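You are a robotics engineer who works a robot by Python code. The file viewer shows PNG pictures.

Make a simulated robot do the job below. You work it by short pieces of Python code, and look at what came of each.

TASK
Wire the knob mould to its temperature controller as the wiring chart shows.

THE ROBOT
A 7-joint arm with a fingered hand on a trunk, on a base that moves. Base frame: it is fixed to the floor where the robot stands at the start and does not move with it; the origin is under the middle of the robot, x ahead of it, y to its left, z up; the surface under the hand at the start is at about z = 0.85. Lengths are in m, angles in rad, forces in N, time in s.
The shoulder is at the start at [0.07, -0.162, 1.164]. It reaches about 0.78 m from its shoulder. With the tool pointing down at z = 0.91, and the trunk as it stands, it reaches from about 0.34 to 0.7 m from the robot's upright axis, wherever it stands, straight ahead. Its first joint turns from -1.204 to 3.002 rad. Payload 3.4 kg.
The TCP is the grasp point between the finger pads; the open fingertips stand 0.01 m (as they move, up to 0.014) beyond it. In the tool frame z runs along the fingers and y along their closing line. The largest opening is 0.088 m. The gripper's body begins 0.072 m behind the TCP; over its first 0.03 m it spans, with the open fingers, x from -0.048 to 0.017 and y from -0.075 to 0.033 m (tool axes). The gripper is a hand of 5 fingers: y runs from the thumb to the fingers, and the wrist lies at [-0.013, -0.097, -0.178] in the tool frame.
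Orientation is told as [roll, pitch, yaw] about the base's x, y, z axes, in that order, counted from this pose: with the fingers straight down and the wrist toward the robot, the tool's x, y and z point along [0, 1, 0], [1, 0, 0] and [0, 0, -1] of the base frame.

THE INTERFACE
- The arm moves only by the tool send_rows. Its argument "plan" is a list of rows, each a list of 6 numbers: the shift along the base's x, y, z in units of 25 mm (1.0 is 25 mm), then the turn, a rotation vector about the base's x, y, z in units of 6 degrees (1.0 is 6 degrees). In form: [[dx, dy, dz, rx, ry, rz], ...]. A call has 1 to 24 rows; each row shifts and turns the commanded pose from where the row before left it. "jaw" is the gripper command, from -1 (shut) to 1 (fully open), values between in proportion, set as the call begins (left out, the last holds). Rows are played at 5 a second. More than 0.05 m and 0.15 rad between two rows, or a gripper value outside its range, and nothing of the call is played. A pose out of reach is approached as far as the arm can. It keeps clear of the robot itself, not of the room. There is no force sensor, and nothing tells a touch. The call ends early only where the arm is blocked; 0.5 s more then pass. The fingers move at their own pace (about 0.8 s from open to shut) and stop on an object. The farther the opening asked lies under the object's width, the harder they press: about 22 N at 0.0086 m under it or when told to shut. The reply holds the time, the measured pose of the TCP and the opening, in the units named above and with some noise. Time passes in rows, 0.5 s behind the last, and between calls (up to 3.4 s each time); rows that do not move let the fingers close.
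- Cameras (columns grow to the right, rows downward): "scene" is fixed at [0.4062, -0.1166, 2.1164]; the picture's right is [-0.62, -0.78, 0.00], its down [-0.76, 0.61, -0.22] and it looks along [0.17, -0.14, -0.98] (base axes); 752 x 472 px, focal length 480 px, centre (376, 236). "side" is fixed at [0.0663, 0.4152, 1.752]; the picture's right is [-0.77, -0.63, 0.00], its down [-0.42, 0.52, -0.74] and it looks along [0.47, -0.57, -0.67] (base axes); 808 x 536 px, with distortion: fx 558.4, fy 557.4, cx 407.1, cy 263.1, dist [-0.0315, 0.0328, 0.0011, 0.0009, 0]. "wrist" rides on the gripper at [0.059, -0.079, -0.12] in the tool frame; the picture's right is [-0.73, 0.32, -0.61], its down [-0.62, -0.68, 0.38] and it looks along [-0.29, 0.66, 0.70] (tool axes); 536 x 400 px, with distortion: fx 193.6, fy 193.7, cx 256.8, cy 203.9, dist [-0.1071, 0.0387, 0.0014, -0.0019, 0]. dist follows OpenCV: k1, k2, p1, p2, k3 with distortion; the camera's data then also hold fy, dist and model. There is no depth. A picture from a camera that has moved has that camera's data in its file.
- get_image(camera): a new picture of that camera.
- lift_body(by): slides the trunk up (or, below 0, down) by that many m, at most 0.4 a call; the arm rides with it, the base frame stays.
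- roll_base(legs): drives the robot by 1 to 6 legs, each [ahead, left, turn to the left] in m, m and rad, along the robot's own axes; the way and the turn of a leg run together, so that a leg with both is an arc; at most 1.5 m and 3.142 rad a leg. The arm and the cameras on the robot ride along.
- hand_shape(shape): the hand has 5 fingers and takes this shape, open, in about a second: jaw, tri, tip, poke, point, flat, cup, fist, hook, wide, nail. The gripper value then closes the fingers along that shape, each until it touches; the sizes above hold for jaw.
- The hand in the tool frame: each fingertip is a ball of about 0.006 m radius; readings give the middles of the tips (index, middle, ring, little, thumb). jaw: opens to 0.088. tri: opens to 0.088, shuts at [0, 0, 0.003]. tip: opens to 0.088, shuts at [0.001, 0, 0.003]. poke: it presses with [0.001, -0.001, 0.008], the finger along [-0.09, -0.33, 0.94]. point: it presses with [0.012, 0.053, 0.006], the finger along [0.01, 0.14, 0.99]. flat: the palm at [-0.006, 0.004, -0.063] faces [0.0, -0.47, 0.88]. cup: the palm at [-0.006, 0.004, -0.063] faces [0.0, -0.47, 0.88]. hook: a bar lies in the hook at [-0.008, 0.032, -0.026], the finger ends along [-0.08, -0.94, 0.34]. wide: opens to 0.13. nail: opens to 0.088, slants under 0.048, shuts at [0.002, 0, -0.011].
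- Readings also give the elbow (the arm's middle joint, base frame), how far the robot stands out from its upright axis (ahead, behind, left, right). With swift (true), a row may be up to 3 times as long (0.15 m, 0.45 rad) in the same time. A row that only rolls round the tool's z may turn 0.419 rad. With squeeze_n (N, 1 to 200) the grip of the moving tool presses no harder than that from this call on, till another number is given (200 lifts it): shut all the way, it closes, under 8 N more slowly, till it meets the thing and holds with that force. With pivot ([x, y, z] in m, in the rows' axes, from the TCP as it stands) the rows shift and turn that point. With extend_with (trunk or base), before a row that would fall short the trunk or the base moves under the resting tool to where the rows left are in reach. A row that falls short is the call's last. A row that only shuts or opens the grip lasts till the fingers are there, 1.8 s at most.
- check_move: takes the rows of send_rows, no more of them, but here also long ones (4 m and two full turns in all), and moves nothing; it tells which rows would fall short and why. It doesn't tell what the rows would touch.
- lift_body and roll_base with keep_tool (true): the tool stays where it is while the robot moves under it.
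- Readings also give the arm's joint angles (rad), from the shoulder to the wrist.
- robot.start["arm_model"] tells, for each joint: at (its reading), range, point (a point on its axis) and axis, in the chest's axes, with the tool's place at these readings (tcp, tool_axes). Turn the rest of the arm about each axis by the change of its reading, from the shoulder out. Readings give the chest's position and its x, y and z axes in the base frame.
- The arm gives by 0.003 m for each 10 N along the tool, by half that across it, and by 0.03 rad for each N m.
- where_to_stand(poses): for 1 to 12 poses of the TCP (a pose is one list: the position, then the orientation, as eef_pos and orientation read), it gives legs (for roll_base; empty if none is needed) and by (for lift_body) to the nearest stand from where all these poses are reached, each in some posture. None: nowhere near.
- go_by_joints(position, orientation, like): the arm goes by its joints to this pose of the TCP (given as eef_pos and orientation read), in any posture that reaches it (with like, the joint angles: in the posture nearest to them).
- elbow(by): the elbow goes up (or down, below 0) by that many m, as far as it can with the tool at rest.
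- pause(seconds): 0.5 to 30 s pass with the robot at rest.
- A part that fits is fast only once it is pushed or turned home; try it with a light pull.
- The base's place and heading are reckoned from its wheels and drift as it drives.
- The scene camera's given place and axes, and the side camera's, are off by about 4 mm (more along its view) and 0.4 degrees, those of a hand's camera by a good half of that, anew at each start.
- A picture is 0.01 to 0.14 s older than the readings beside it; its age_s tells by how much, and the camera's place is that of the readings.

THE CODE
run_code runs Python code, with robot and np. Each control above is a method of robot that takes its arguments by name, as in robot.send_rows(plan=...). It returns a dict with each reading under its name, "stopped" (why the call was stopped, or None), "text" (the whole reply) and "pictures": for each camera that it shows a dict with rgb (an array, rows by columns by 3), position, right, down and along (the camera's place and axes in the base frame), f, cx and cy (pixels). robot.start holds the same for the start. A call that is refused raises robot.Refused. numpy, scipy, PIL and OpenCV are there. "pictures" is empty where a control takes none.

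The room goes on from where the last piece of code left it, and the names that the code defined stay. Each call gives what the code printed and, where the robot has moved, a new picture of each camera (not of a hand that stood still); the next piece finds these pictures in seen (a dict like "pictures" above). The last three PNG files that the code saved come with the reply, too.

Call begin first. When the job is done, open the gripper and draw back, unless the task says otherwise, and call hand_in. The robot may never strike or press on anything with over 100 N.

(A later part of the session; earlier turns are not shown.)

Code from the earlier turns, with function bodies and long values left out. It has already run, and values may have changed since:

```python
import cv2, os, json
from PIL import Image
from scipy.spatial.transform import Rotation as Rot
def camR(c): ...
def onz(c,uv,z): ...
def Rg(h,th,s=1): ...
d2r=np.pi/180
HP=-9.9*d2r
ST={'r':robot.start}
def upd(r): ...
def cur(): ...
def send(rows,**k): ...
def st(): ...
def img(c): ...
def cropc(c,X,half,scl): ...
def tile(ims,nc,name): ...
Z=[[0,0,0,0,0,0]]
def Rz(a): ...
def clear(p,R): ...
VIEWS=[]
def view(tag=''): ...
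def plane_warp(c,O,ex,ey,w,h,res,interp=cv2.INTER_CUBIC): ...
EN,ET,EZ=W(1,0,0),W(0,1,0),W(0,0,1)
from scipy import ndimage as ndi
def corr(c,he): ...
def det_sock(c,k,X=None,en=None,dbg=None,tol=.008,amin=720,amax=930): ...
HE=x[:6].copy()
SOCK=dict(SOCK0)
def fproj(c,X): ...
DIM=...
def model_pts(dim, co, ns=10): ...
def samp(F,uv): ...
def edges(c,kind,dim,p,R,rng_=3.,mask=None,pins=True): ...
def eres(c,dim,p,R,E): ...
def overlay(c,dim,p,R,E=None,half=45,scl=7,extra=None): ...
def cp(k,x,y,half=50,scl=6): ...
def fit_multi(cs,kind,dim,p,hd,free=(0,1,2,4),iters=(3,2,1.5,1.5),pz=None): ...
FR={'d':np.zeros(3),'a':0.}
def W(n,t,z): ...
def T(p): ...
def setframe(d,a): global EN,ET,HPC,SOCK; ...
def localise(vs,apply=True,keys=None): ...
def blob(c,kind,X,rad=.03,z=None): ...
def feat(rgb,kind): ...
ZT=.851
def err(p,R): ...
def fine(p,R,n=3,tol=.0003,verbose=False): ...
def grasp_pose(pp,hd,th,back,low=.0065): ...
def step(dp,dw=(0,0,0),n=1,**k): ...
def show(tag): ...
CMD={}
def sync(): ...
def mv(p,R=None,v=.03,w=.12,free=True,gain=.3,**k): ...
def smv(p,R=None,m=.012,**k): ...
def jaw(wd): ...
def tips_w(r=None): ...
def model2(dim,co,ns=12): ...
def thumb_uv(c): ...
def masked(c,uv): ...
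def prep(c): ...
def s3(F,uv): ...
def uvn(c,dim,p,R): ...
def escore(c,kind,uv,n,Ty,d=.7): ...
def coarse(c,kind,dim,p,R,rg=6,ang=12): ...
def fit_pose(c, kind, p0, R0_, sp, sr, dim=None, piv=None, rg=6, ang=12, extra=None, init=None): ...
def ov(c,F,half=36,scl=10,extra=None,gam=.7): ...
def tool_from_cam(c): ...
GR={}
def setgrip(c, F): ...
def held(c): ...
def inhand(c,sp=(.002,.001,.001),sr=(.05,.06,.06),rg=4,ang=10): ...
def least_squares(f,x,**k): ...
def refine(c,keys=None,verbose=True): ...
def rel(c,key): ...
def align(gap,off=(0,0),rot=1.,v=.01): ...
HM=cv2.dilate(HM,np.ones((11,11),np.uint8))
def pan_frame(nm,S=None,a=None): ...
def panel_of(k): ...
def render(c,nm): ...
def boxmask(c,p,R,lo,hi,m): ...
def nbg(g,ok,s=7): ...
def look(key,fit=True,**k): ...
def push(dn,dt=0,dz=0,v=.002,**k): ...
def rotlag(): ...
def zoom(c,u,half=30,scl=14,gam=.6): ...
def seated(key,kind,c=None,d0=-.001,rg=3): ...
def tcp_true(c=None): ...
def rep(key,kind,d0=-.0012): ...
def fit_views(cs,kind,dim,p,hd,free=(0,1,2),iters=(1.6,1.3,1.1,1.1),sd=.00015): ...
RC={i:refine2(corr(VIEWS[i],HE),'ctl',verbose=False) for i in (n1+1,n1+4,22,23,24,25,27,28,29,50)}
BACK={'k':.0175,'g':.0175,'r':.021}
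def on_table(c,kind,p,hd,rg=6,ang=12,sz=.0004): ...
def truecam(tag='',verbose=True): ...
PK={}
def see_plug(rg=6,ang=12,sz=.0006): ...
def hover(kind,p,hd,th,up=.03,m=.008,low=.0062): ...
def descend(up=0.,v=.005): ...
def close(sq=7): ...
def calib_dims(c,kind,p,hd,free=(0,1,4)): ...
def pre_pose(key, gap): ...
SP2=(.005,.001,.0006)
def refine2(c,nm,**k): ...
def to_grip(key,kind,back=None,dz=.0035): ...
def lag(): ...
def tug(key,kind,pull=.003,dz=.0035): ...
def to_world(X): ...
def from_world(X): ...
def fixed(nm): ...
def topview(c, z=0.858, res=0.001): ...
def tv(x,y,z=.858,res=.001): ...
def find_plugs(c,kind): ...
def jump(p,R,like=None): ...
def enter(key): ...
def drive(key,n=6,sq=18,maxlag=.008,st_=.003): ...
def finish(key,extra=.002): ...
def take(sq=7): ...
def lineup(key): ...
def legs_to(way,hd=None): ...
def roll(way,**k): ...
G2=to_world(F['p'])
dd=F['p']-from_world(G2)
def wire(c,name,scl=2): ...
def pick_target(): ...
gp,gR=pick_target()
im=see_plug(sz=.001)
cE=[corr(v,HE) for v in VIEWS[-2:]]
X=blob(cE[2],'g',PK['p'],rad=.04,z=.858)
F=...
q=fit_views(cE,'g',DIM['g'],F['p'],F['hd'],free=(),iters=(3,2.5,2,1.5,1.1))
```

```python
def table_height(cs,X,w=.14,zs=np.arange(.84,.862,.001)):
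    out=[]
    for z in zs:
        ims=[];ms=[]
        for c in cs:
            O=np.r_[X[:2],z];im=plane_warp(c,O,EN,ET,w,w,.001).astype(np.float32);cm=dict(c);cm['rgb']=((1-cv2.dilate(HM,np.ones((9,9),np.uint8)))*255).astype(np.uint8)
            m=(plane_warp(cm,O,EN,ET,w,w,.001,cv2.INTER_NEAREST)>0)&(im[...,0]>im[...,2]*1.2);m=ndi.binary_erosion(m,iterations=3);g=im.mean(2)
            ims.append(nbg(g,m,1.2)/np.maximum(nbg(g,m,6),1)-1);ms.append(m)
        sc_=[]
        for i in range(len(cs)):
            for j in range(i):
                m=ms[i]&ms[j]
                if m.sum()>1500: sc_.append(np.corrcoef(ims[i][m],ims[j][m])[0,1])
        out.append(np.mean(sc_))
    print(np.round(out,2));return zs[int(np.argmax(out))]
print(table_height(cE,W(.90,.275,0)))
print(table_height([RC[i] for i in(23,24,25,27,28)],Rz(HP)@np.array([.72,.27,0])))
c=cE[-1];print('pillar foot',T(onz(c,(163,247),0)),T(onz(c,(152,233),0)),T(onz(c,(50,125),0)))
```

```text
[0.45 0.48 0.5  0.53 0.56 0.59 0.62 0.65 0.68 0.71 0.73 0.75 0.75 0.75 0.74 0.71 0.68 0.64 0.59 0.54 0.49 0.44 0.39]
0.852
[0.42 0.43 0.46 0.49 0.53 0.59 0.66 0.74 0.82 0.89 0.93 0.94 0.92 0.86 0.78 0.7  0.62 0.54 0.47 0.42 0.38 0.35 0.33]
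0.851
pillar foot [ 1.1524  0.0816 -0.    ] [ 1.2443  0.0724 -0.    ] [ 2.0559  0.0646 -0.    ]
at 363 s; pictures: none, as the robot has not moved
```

```python
PK.update(p=W(.942,.2105,.8578),hd=79*d2r)
gp,gR=pick_target()
ok=smv(gp+ET*.04+[0,0,.04],gR,m=.005) and smv(gp+ET*.004+[0,0,.015],gR,m=0,v=.008)
ims=[see_plug(sz=.0002)];descend(.005,v=.004);ims.append(see_plug(sz=.0002));print(lag());descend(0,v=.0025);ims.append(see_plug(sz=.0002));print(lag(),tips_w()[[0,1,4],2]);tile(ims,3,'a.png')
```

```text
cam by reading plug [0.9404 0.2112 0.8578] hd 76.8 rel [  8.7   3.7 -22.5] dh -2.3 dz -0.0 n 81 rms 0.5
cam by reading plug [0.9413 0.2104 0.8578] hd 77.5 rel [  9.7   0.  -10.8] dh 0.7 dz -0.1 n 71 rms 0.46
[-0.5 -0.6 -0.7]
cam by reading plug [0.9404 0.2116 0.8578] hd 77.5 rel [13.2  2.4 -6. ] dh 0.4 dz -0.1 n 66 rms 0.51
[-0.6 -0.1 -0.6] [0.8579 0.8646 0.8622]
at 371 s; pictures: scene, wrist, side, a.png
```

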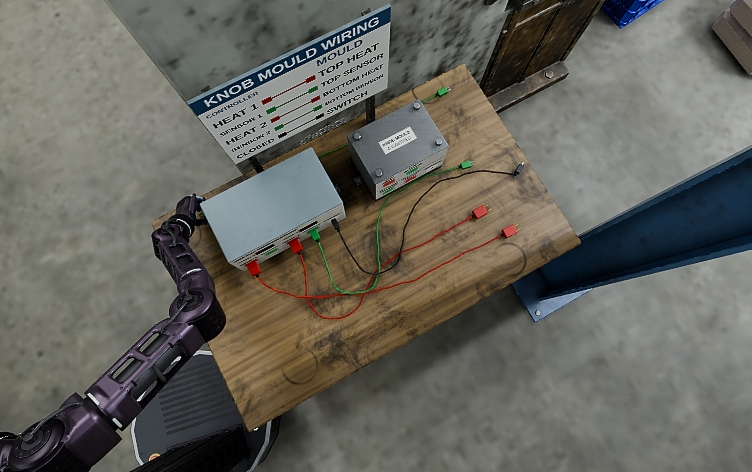

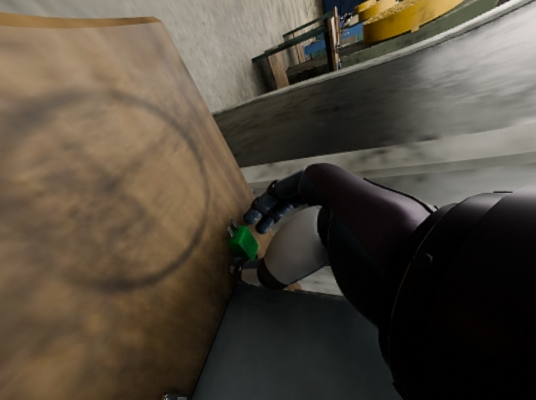

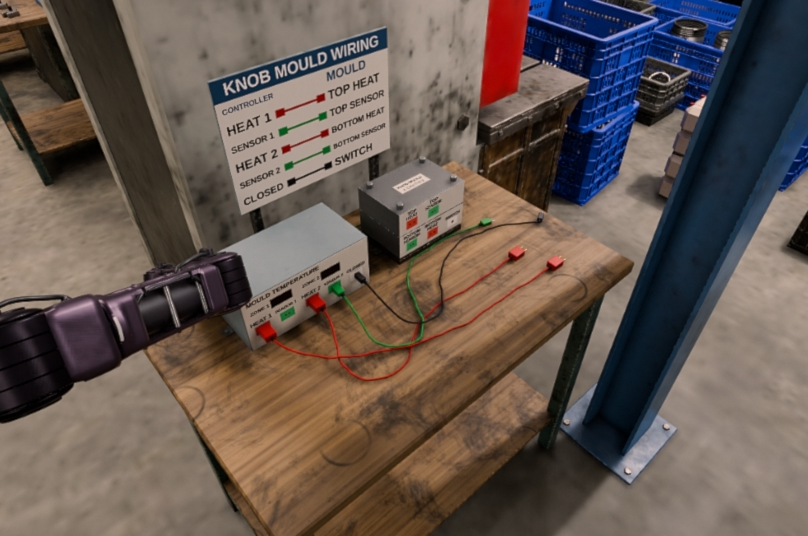

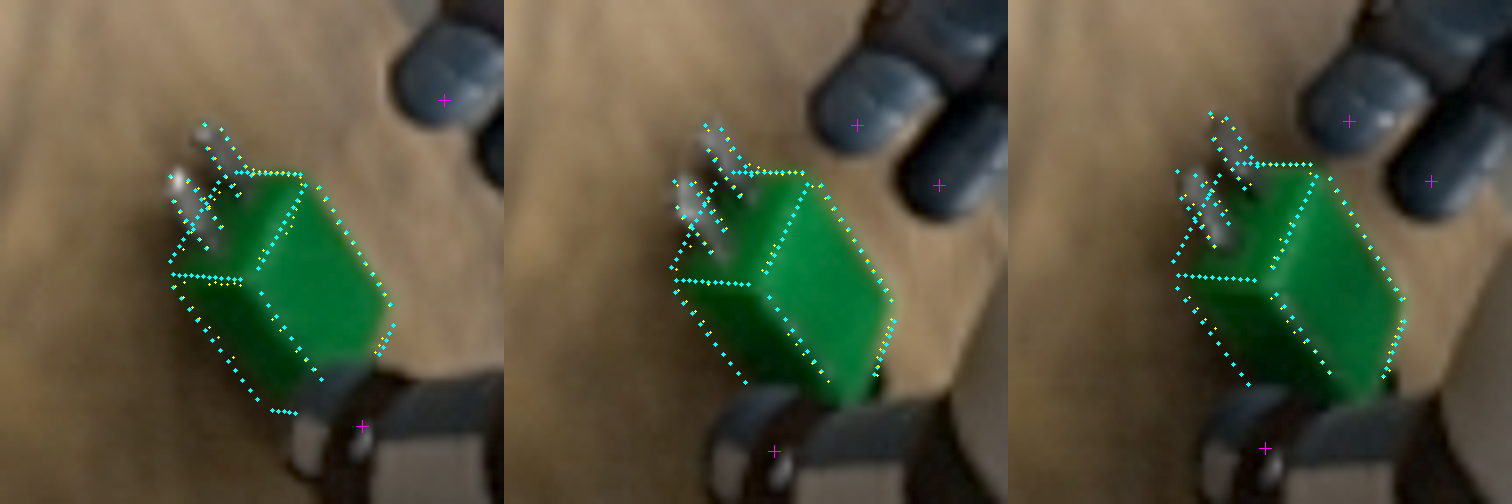

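```python
mv(CMD['p']+[0,0,-.0015],free=False);print(lag());r=send(Z*5,jaw=-1,squeeze_n=7);print(r['width'],[r['fingertips'][k] for k in(0,1,4)],lag())
ims=[zoom(img('wrist'),(245,240),36,7)]
mv(CMD['p']+ET*.015+[0,0,.003],v=.004,free=False);ims.append(zoom(img('wrist'),(245,240),36,7))
mv(CMD['p']+ET*.065+EN*.003,v=.008,free=False);ims.append(zoom(img('wrist'),(245,240),36,7));r=ST['r'];print(r['width'],lag(),T(cur()[0]))
tile(ims,3,'a.png')
```

```text
[-0.8 -0.3 -1.8]
0.0131 [[0.0067, 0.0098, 0.0028], [-0.0075, 0.0113, 0.0033], [0.0003, -0.0147, 0.0036]] [-0.9 -0.3 -2.7]
0.0113 [ 0.4 -0.4 -0.7] [0.9435 0.2788 0.8654]
at 378 s; pictures: scene, wrist, side, a.png
```

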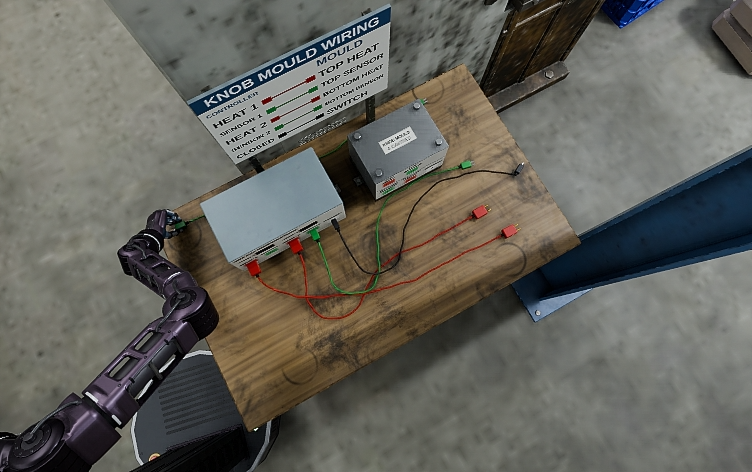

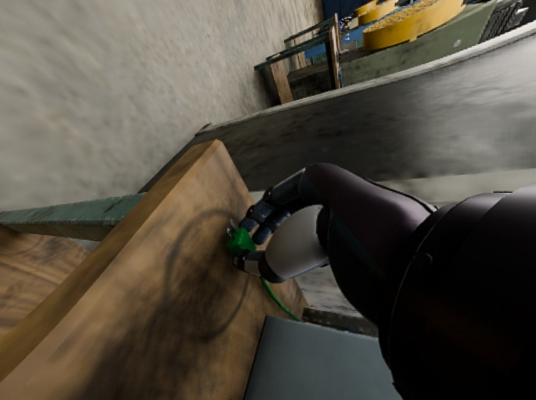

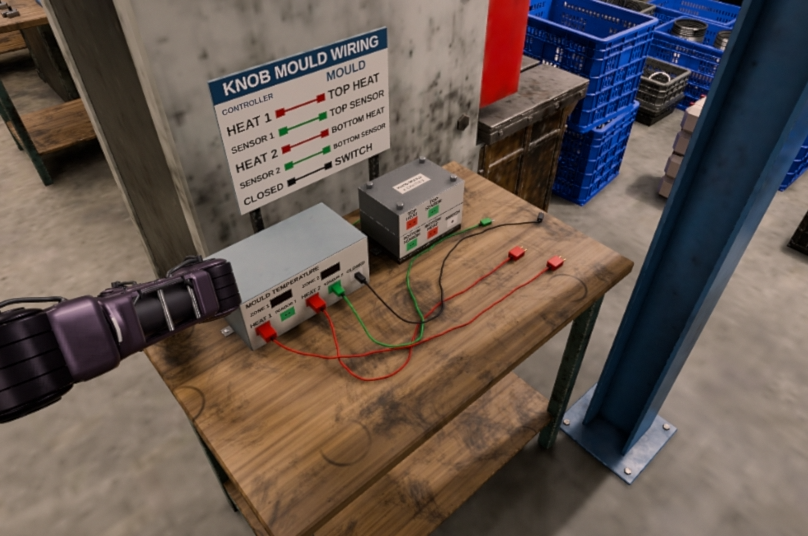

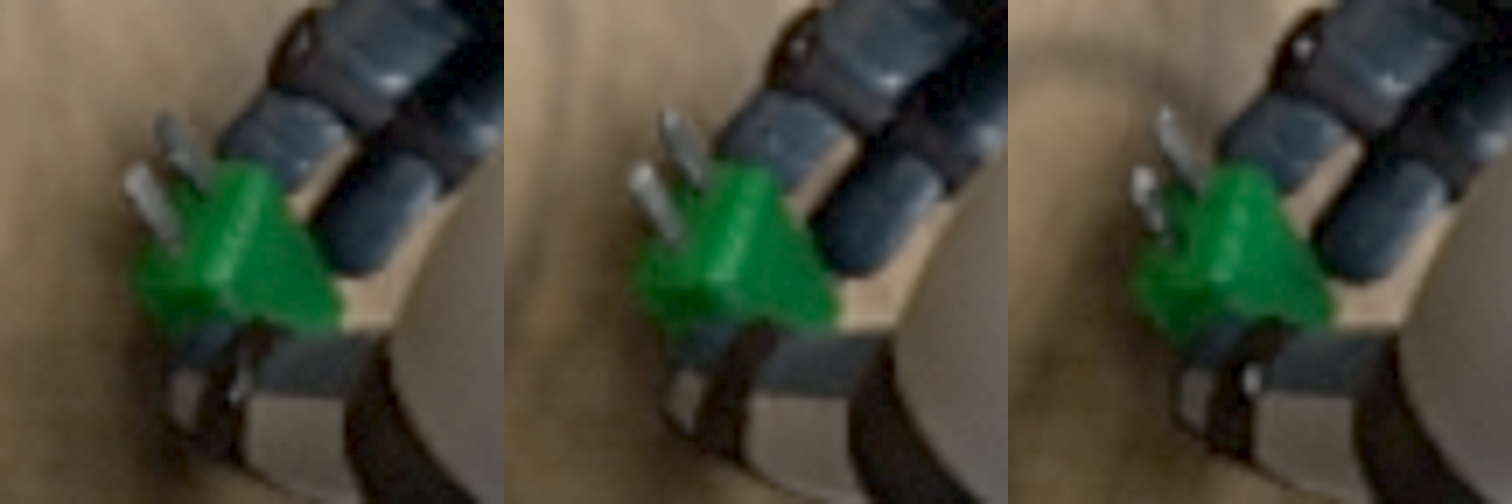

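```python
mv(CMD['p']+[0,0,-.002],v=.002,free=False);send(Z*3,jaw=jaw(.03));pp=cur()[0]+Rz(79*d2r)@[.013,0,0]
mv(CMD['p']+[0,0,.025],v=.008)
PK.update(kind='g',p=pp,hd=80*d2r,th=0.,back=.0145,low=.0062);gp,gR=pick_target()
print(smv(gp+[0,0,.025],gR,m=.005));ims=[see_plug(rg=8,sz=.0002)];descend(.008,v=.006);ims.append(see_plug(sz=.0002));descend(0,v=.003);ims.append(see_plug(sz=.0002));print(lag());ims.append(close(8));tile(ims,4,'a.png')
```

```text
True
cam by reading plug [0.9434 0.2876 0.8578] hd 76.4 rel [  9.4   4.3 -28.9] dh -3.6 dz 0.0 n 67 rms 0.24
cam by reading plug [0.9428 0.2887 0.8578] hd 76.1 rel [ 16.7   1.2 -11.9] dh -0.6 dz -0.0 n 81 rms 0.31
cam by reading plug [0.9418 0.2877 0.8578] hd 76.0 rel [12.1  2.9 -2.4] dh -0.2 dz -0.0 n 84 rms 0.34
[-0.7 -0.8  0.2]
cam by reading plug [0.9448 0.2874 0.8577] hd 75.4 rel [12.  -0.  -2.3] dh -0.8 dz -0.0 n 77 rms 0.34
w 0.0128 [[0.0072, 0.0142, 0.0028], [-0.0075, 0.0137, 0.003], [0.001, -0.0113, 0.0029]]
at 389 s; pictures: scene, wrist, side
```

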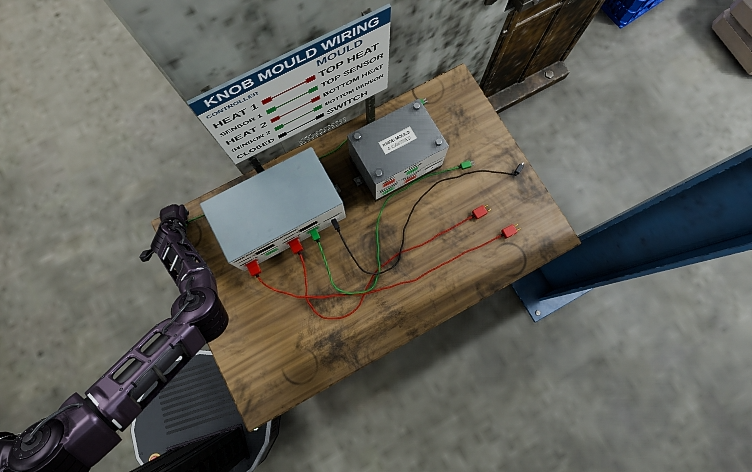

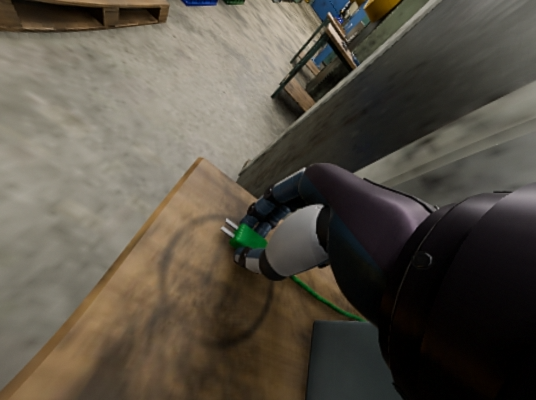

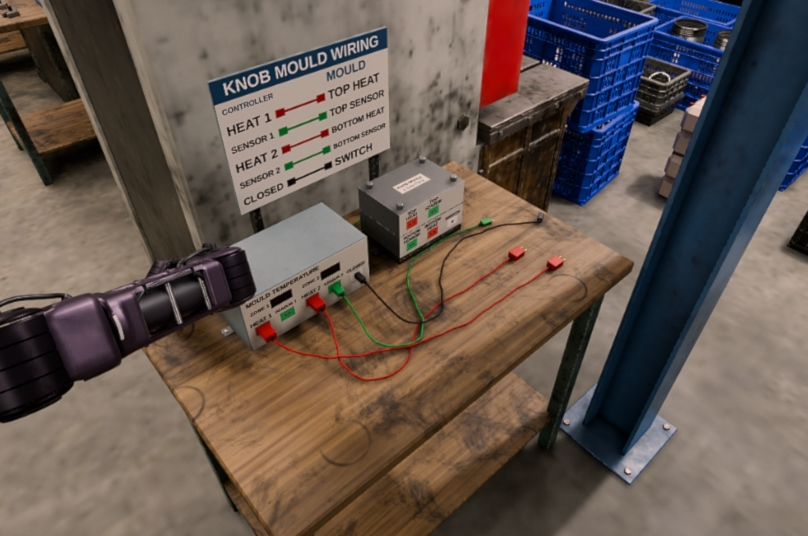

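```python
def Rup(th,pitch): return Rot.from_rotvec(-ET*pitch*d2r).as_matrix()@Rg(80*d2r,th*d2r)
ims=[]
for p,R in[(W(.945,.33,.90),Rup(8,0)),(W(.945,.39,.96),Rup(20,3)),(W(.945,.44,1.04),Rup(30,8)),(W(.945,.48,1.12),Rup(38,12))]:
    if not smv(p,R,v=.015,m=0): break
    c=corr(view('E'),HE);F=inhand(c,sp=SP2,sr=(.1,.15,.15));ims.append(ov(c,F,scl=5));print(lag(),ST['r']['joint angles'])
    if abs(F['d'][0])>.002 or abs(F['d'][3:]).max()>.2: break
tile(ims,4,'a.png')
```

```text
inhand d(mm) [-0.3 -0.3 -0.1] rpy [ 0.   3.9 -1.8] sd [0.2 0.4 0.5] [2.5 1.6 1. ] n 62 rms 0.36 w 0.0128 [[0.0072, 0.0142, 0.0028], [-0.0075, 0.0137, 0.003], [0.001, -0.0113, 0.0029]]
[ 0.2 -0.6  0.4] [0.949, 0.965, -1.485, 1.508, 0.962, -0.501, 0.632]
inhand d(mm) [-0.2  0.2 -0. ] rpy [-3.2  9.8 -3.8] sd [0.2 0.4 0.5] [2.3 1.9 1.3] n 68 rms 0.39 w 0.0118 [[0.0067, 0.0127, 0.0021], [-0.0076, 0.0126, 0.003], [0.0003, -0.0131, 0.0029]]
[-0.1  0.7 -0.4] [0.955, 1.023, -1.4, 1.721, 1.019, -0.508, 0.75]
inhand d(mm) [-1.  -0.2 -0. ] rpy [-2.7 10.8 -3.1] sd [0.2 0.5 0.5] [2.3 2.  1.3] n 64 rms 0.34 w 0.0117 [[0.0067, 0.0127, 0.0021], [-0.0068, 0.0145, 0.0027], [-0.001, -0.0133, 0.003]]
[ 0.3  0.3 -0.9] [0.993, 1.077, -1.321, 1.923, 1.04, -0.499, 0.901]
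inhand d(mm) [-0.6 -0.2 -0.1] rpy [3.8 2.3 0.7] sd [0.2 0.5 0.5] [2.2 1.7 1.2] n 61 rms 0.35 w 0.0118 [[0.0067, 0.0127, 0.0021], [-0.0068, 0.0145, 0.0027], [-0.001, -0.0133, 0.003]]
[-0.8  0.3  0.3] [1.054, 1.08, -1.223, 2.053, 1.105, -0.532, 1.004]
at 398 s; pictures: scene, wrist, side, a.png
```

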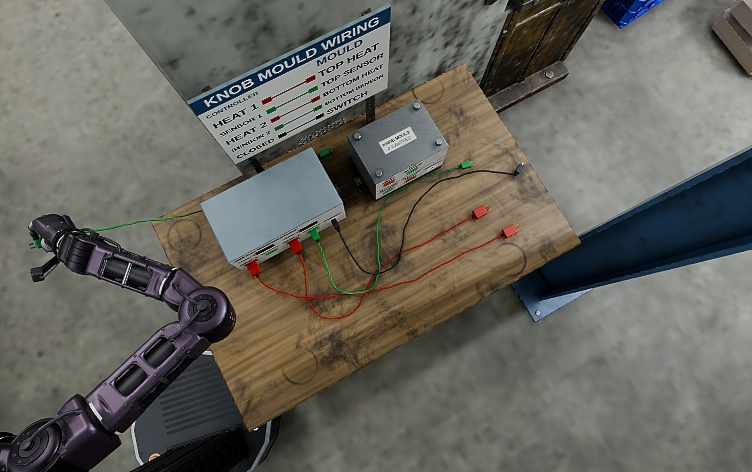

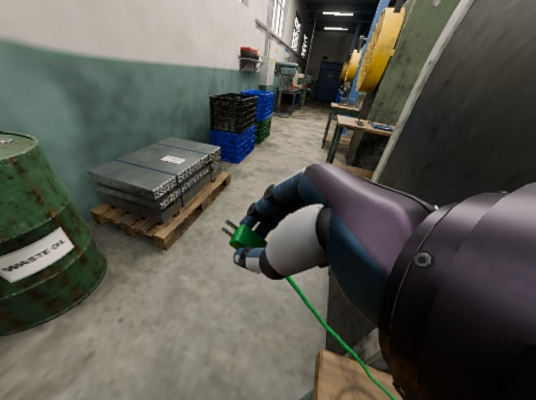

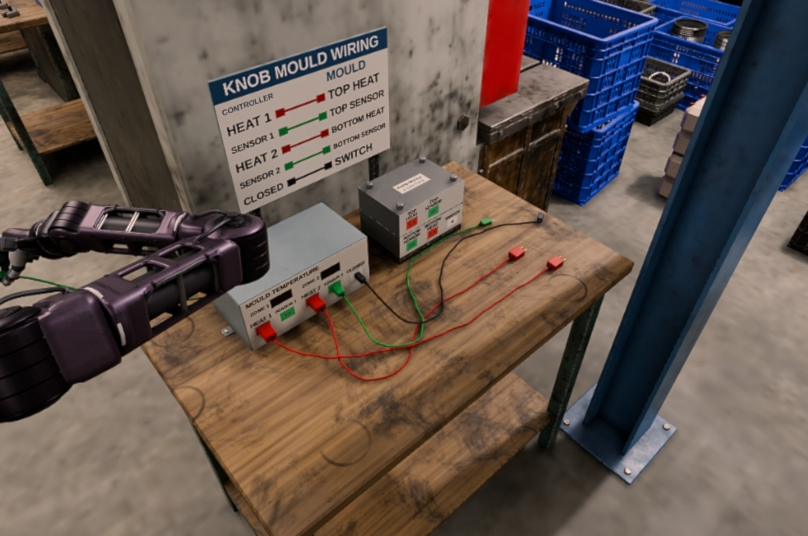

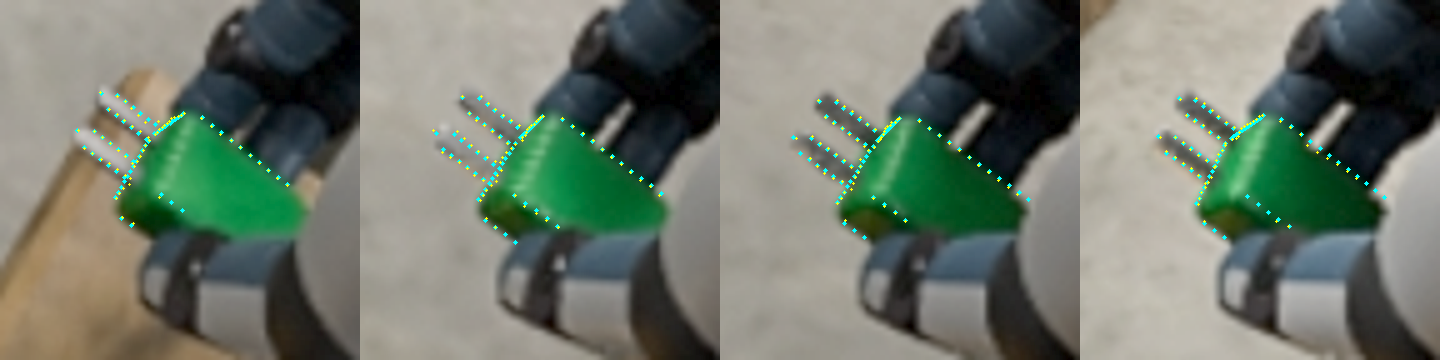

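```python
ims=[]
def gripok():
    c=corr(view('E'),HE);F=inhand(c,sp=SP2,sr=(.1,.15,.15));ims.append(ov(c,F,scl=5));print(T(cur()[0]),ST['r']['joint angles']);return abs(F['d'][0])<.0025
ok=smv(W(.947,.52,1.17),Rup(42,14),v=.012,m=0) and gripok()
if ok: upd(robot.lift_body(by=.06));sync();ok=gripok()
if ok: upd(robot.lift_body(by=.06));sync();ok=gripok()
ok=ok and smv(W(.945,.56,1.35),Rup(50,18),v=.012,m=0) and gripok()
tile(ims,4,'a.png')
```

```text
inhand d(mm) [-0.6 -0.8  0.1] rpy [0.8 2.1 3. ] sd [0.2 0.5 0.6] [2.2 1.7 1.1] n 61 rms 0.39 w 0.0118 [[0.0067, 0.0127, 0.0021], [-0.0068, 0.0145, 0.0027], [-0.001, -0.0133, 0.003]]
[0.9462 0.5189 1.1695] [1.138, 1.021, -1.189, 2.133, 1.038, -0.604, 1.187]
inhand d(mm) [-0.3 -0.4  0.1] rpy [-0.8 -0.7  3.4] sd [0.2 0.5 0.5] [2.  1.5 1. ] n 79 rms 0.43 w 0.0117 [[0.0067, 0.0127, 0.0021], [-0.0068, 0.0145, 0.0027], [-0.001, -0.0133, 0.003]]
[0.947  0.5198 1.2294] [1.119, 1.019, -1.18, 2.133, 1.03, -0.604, 1.183]
inhand d(mm) [ 0.  -0.3  0.1] rpy [-0.3 -5.5  4.8] sd [0.3 0.5 0.5] [2.  1.3 0.9] n 81 rms 0.39 w 0.0135 [[0.0067, 0.0127, 0.0021], [-0.0071, 0.0127, 0.0034], [0.0004, -0.0139, 0.0032]]
[0.9475 0.5187 1.2899] [1.126, 1.019, -1.175, 2.136, 1.038, -0.611, 1.183]
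inhand d(mm) [ 0.1 -0.  -0. ] rpy [-0.9 -5.6  4.6] sd [0.2 0.4 0.5] [2.1 1.2 0.9] n 75 rms 0.36 w 0.0135 [[0.0067, 0.0127, 0.0021], [-0.0071, 0.0127, 0.0034], [0.0004, -0.0139, 0.0032]]
[0.9447 0.5612 1.3507] [1.148, 0.941, -1.077, 2.19, 1.004, -0.625, 1.328]
at 406 s; pictures: scene, wrist, side, a.png
```

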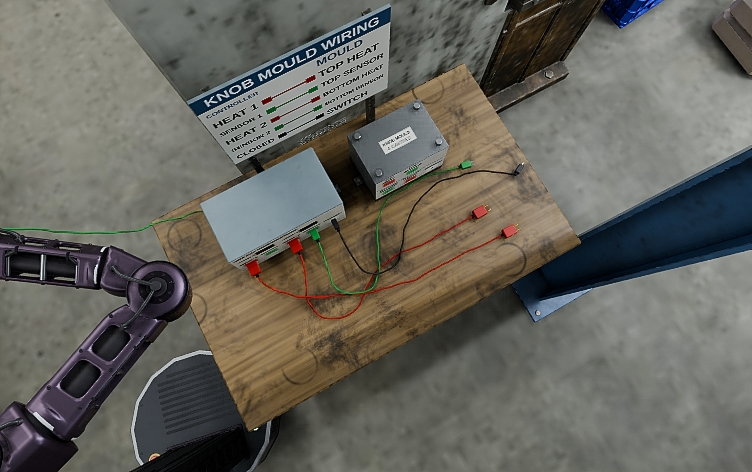

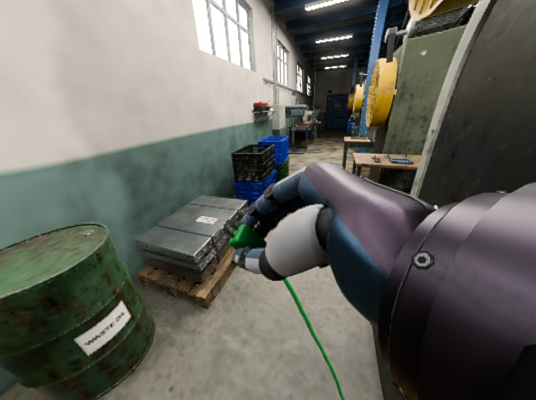

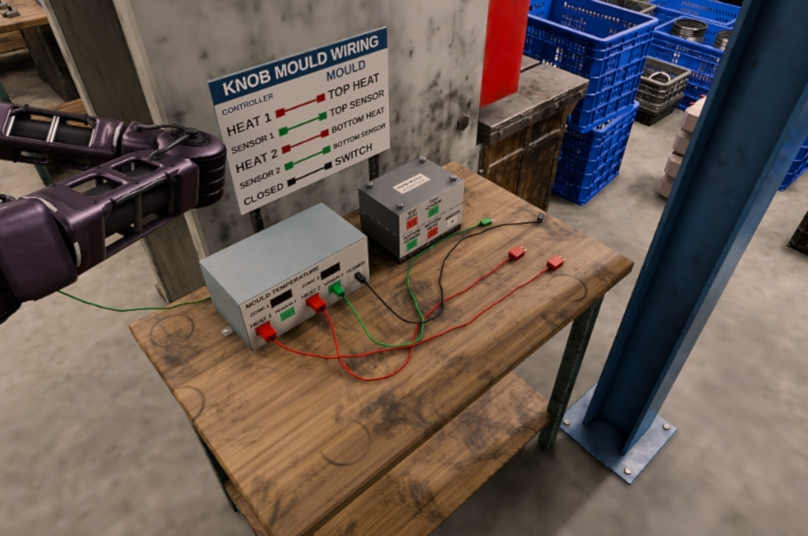

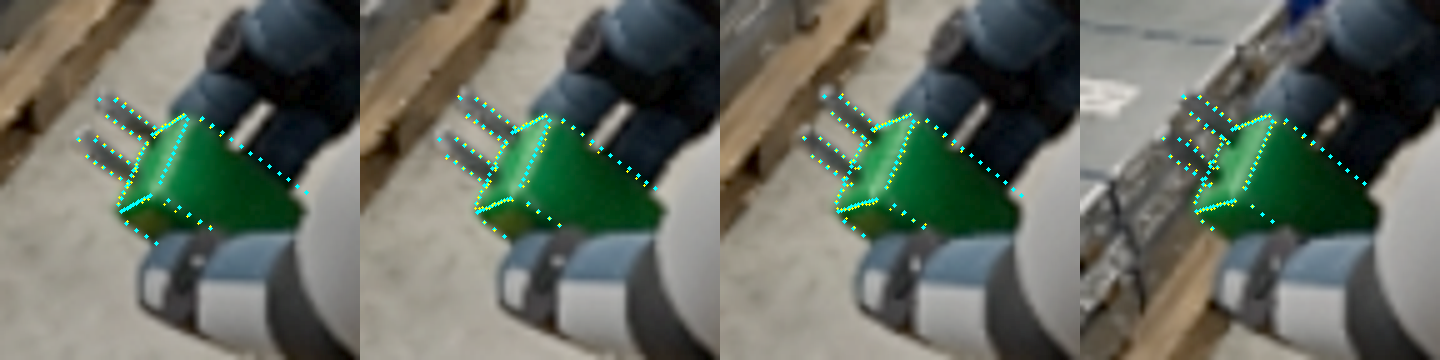

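```python
ims=[]
ok=smv(W(.945,.56,1.43),Rup(55,24),v=.01,m=0) and gripok()
c=fixed('side');c2=fixed('scene')
tile([cropc(c,Rz(HP)@[.93,.22,.858],50,5),cropc(c2,Rz(HP)@[.93,.22,.858],50,5)]+ims,3,'a.png')
```

```text
inhand d(mm) [-0.3 -0.2  0. ] rpy [-1.2 -1.5  2.3] sd [0.2 0.5 0.6] [2.4 1.3 0.9] n 79 rms 0.4 w 0.012 [[0.0067, 0.0127, 0.0021], [-0.0071, 0.0127, 0.0034], [0.0004, -0.0139, 0.0032]]
[0.9456 0.5616 1.4305] [1.283, 0.946, -1.023, 2.171, 1.14, -0.583, 1.309]
at 409 s; pictures: scene, wrist, side, a.png
```

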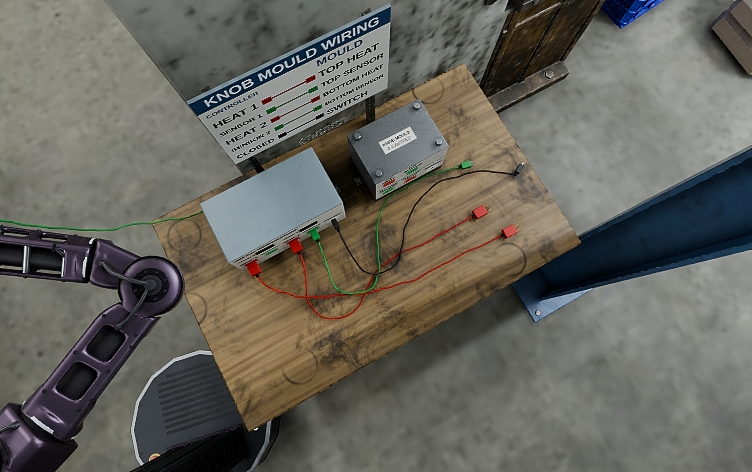

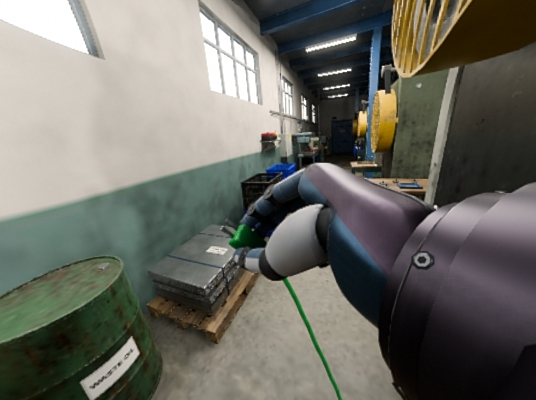

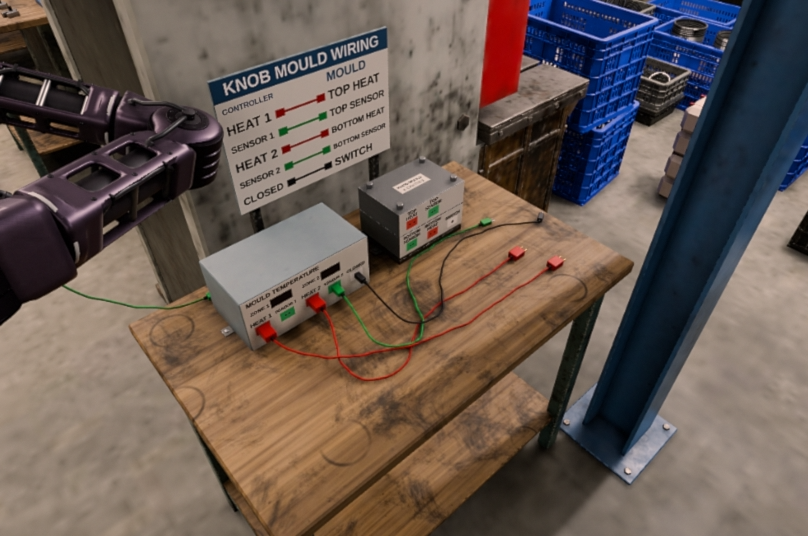

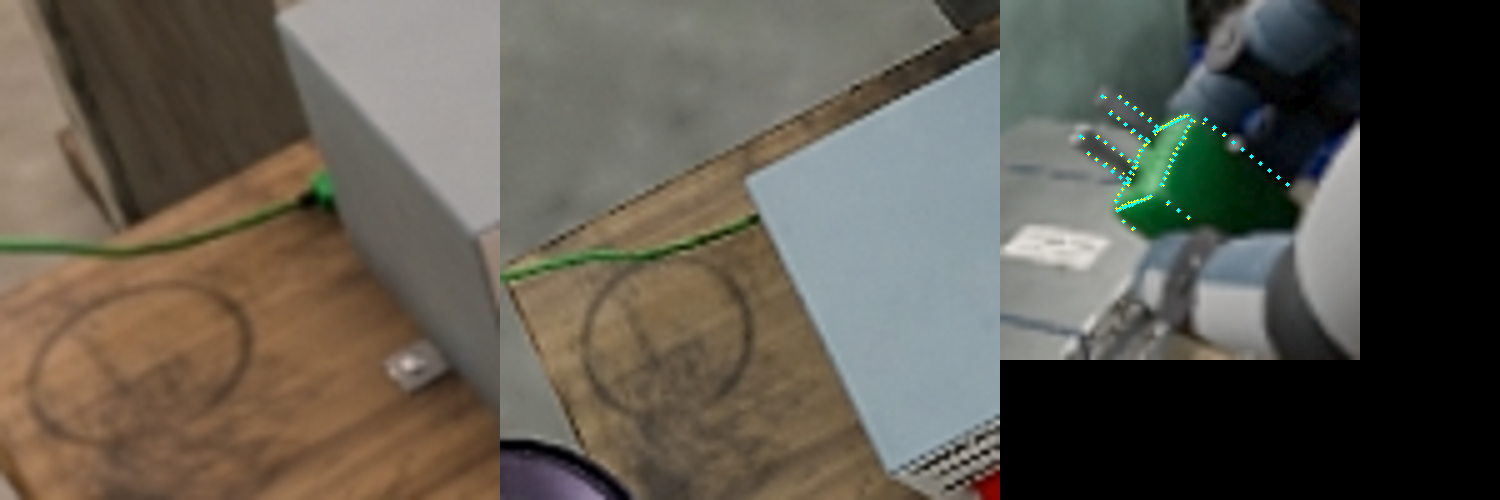

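```python
def findB(guess):
    c=fixed('side');cc=fixed('scene')
    ims.append(cropc(c,Rz(HP)@[guess[0],guess[1],.858],60,4));ims.append(cropc(cc,Rz(HP)@[guess[0],guess[1],.858],60,4))
ims=[]
r=upd(robot.lift_body(by=-.08,keep_tool=True));sync();st()
roll([(.33,.68)]);findB((.92,.23))
roll([('turn',(-9.6-25.5)*d2r),(.19,.68)]);findB((.9,.24))
c=corr(view('E'),HE);F=inhand(c,sp=SP2,sr=(.1,.15,.15));tile(ims,2,'a.png')
```

```text
p [1.0113, 0.3815, 1.4309] o [0.965, -0.418, -0.179] w 0.0127 q [1.494, 0.897, -0.984, 2.084, 1.346, -0.714, 1.274] elb [0.6905, 0.1018, 1.3536] chest [0.571, 0.5652, 1.35]
[[-0.148, -0.027, 0.0]] -> n,t [0.3329 0.6732] hd -21.9 tcp [0.7951 0.565  1.4321]
[[0.0, 0.0, -0.23], [-0.132, -0.055, 0.0]] -> n,t [0.1914 0.6856] hd -35.4 tcp [0.613  0.4653 1.4326]
inhand d(mm) [-0.6  0.4  0. ] rpy [-0.8  0.7  1. ] sd [0.2 0.4 0.6] [2.1 1.3 0.9] n 75 rms 0.37 w 0.0115 [[0.0067, 0.0118, 0.0035], [-0.0078, 0.0139, 0.0036], [-0.0016, -0.0126, 0.0026]]
at 417 s; pictures: scene, wrist, side, a.png
```

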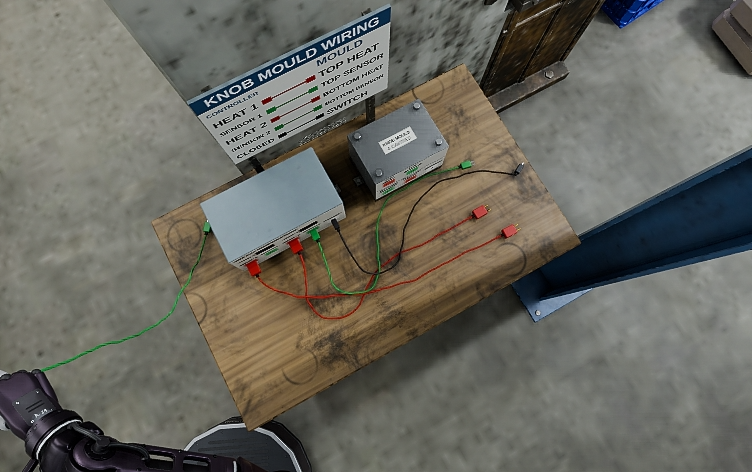

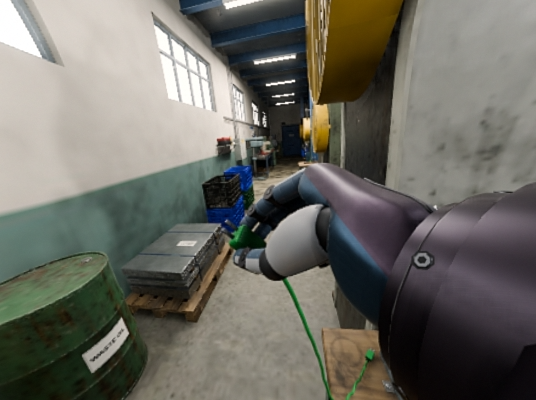

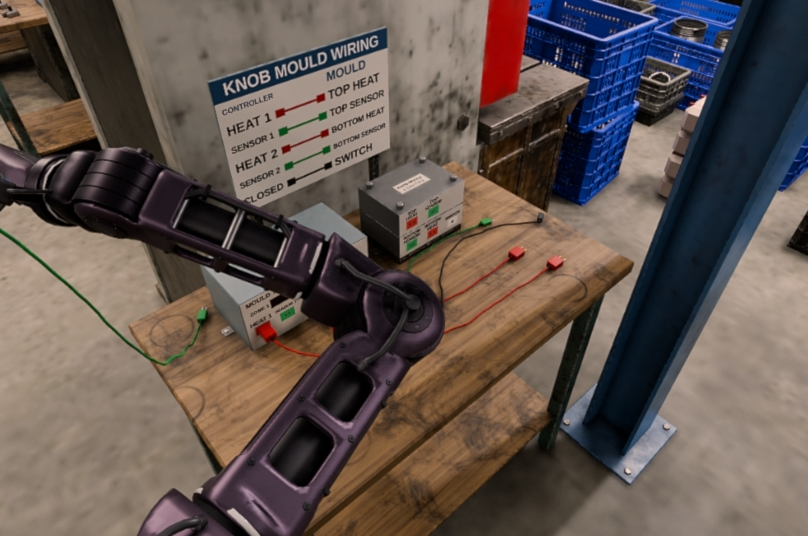

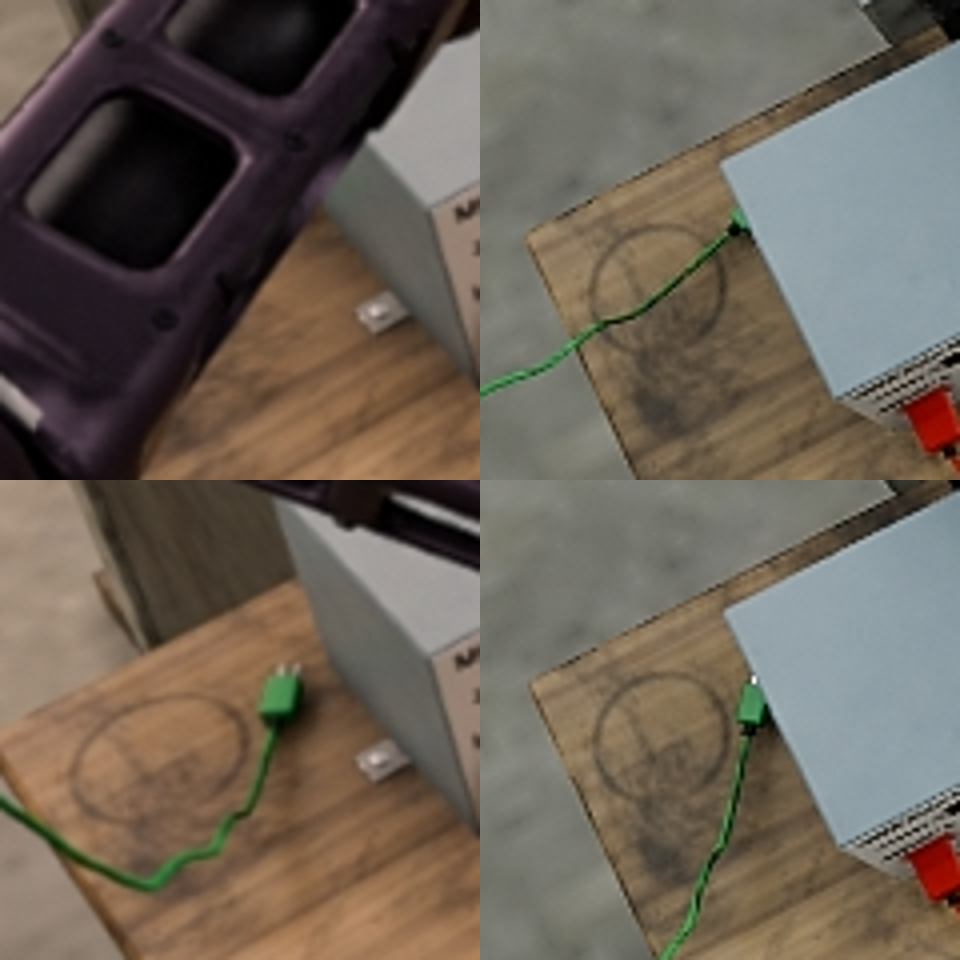

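```python
ims=[]
roll([(.08,.58),('turn',(-9.6-31)*d2r)]);findB((.85,.24))
p,R=cur();ok=smv(W(.41,.28,1.43),Rz(-8*d2r)@R,v=.012,m=0);st();findB((.78,.24))
c=corr(view('E'),HE);F=inhand(c,sp=SP2,sr=(.1,.15,.15));tile(ims,2,'a.png')
```

```text
[[-0.054, -0.143, 0.0], [0.0, 0.0, -0.092]] -> n,t [0.0732 0.5753] hd -40.7 tcp [0.48   0.3232 1.43  ]
p [0.4378, 0.1949, 1.4297] o [0.962, -0.418, -0.65] w 0.0116 q [1.452, 1.189, -0.89, 2.278, 1.37, -0.724, 1.37] elb [0.0267, 0.0784, 1.3509] chest [0.1573, 0.5416, 1.3505]
inhand d(mm) [-0.8 -0.1 -0.1] rpy [-0.4  0.9  2.6] sd [0.2 0.4 0.5] [1.9 1.1 0.8] n 79 rms 0.28 w 0.0116 [[0.0067, 0.0118, 0.0035], [-0.0074, 0.0132, 0.0028], [-0.0016, -0.0126, 0.0026]]
at 424 s; pictures: scene, wrist, side, a.png
```

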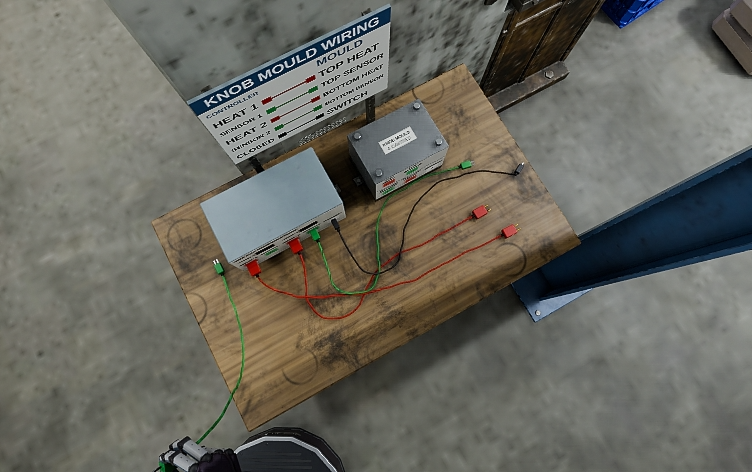

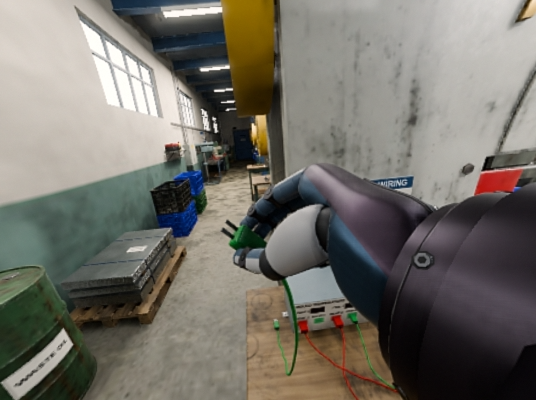

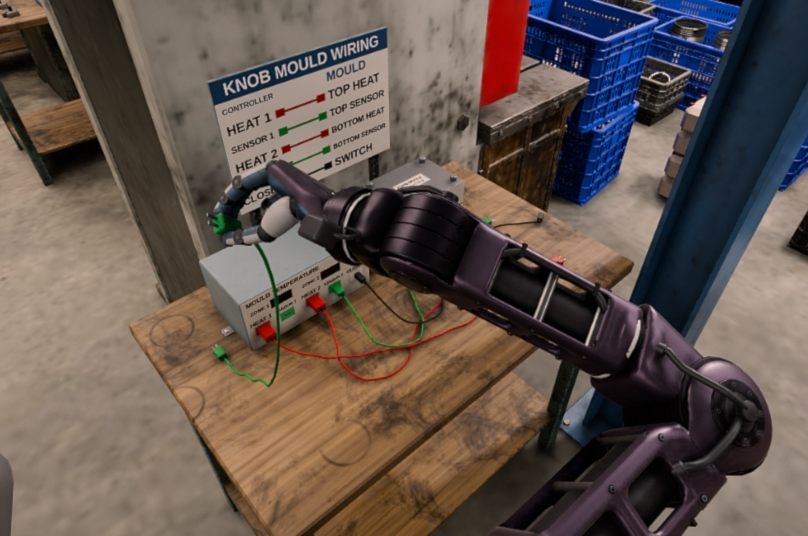

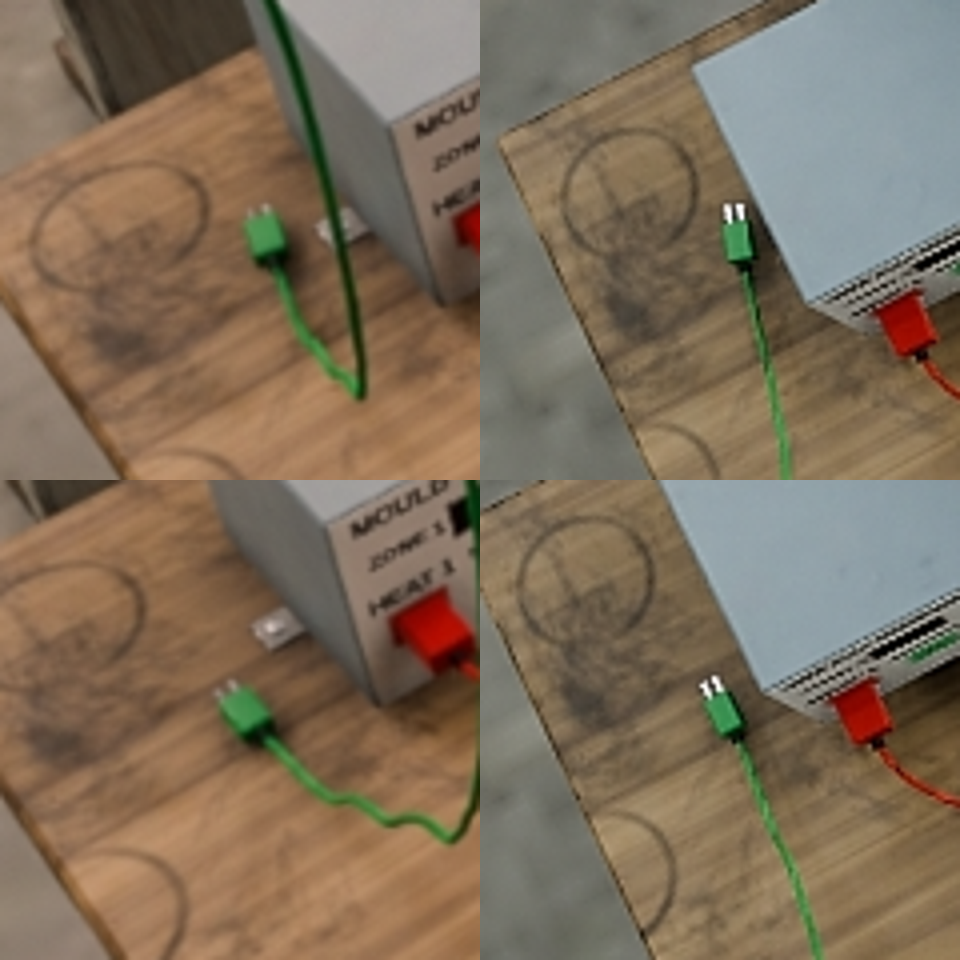

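```python
ims=[]
roll([(.05,.36)]);findB((.73,.22))
p,R=cur();ok=smv(W(.33,.05,1.43),R,v=.012,m=0);st();findB((.68,.2))
c=corr(view('E'),HE);F=inhand(c,sp=SP2,sr=(.1,.15,.15));tile(ims,2,'a.png')
```

```text
[[0.091, -0.196, 0.0]] -> n,t [0.0559 0.3697] hd -41.0 tcp [0.3847 0.0644 1.4299]
p [0.3198, -0.0176, 1.4308] o [0.962, -0.418, -0.65] w 0.013 q [1.405, 1.431, -0.827, 2.349, 1.632, -0.627, 1.192] elb [-0.1051, -0.1036, 1.3565] chest [0.0975, 0.3351, 1.3494]
inhand d(mm) [-0.8 -0.4  0. ] rpy [-0.7  0.2  2.8] sd [0.2 0.4 0.6] [2.1 1.3 0.9] n 76 rms 0.26 w 0.0134 [[0.0079, 0.0136, 0.0034], [-0.0074, 0.0126, 0.0028], [-0.0015, -0.0123, 0.0034]]
at 429 s; pictures: scene, wrist, side, a.png
```

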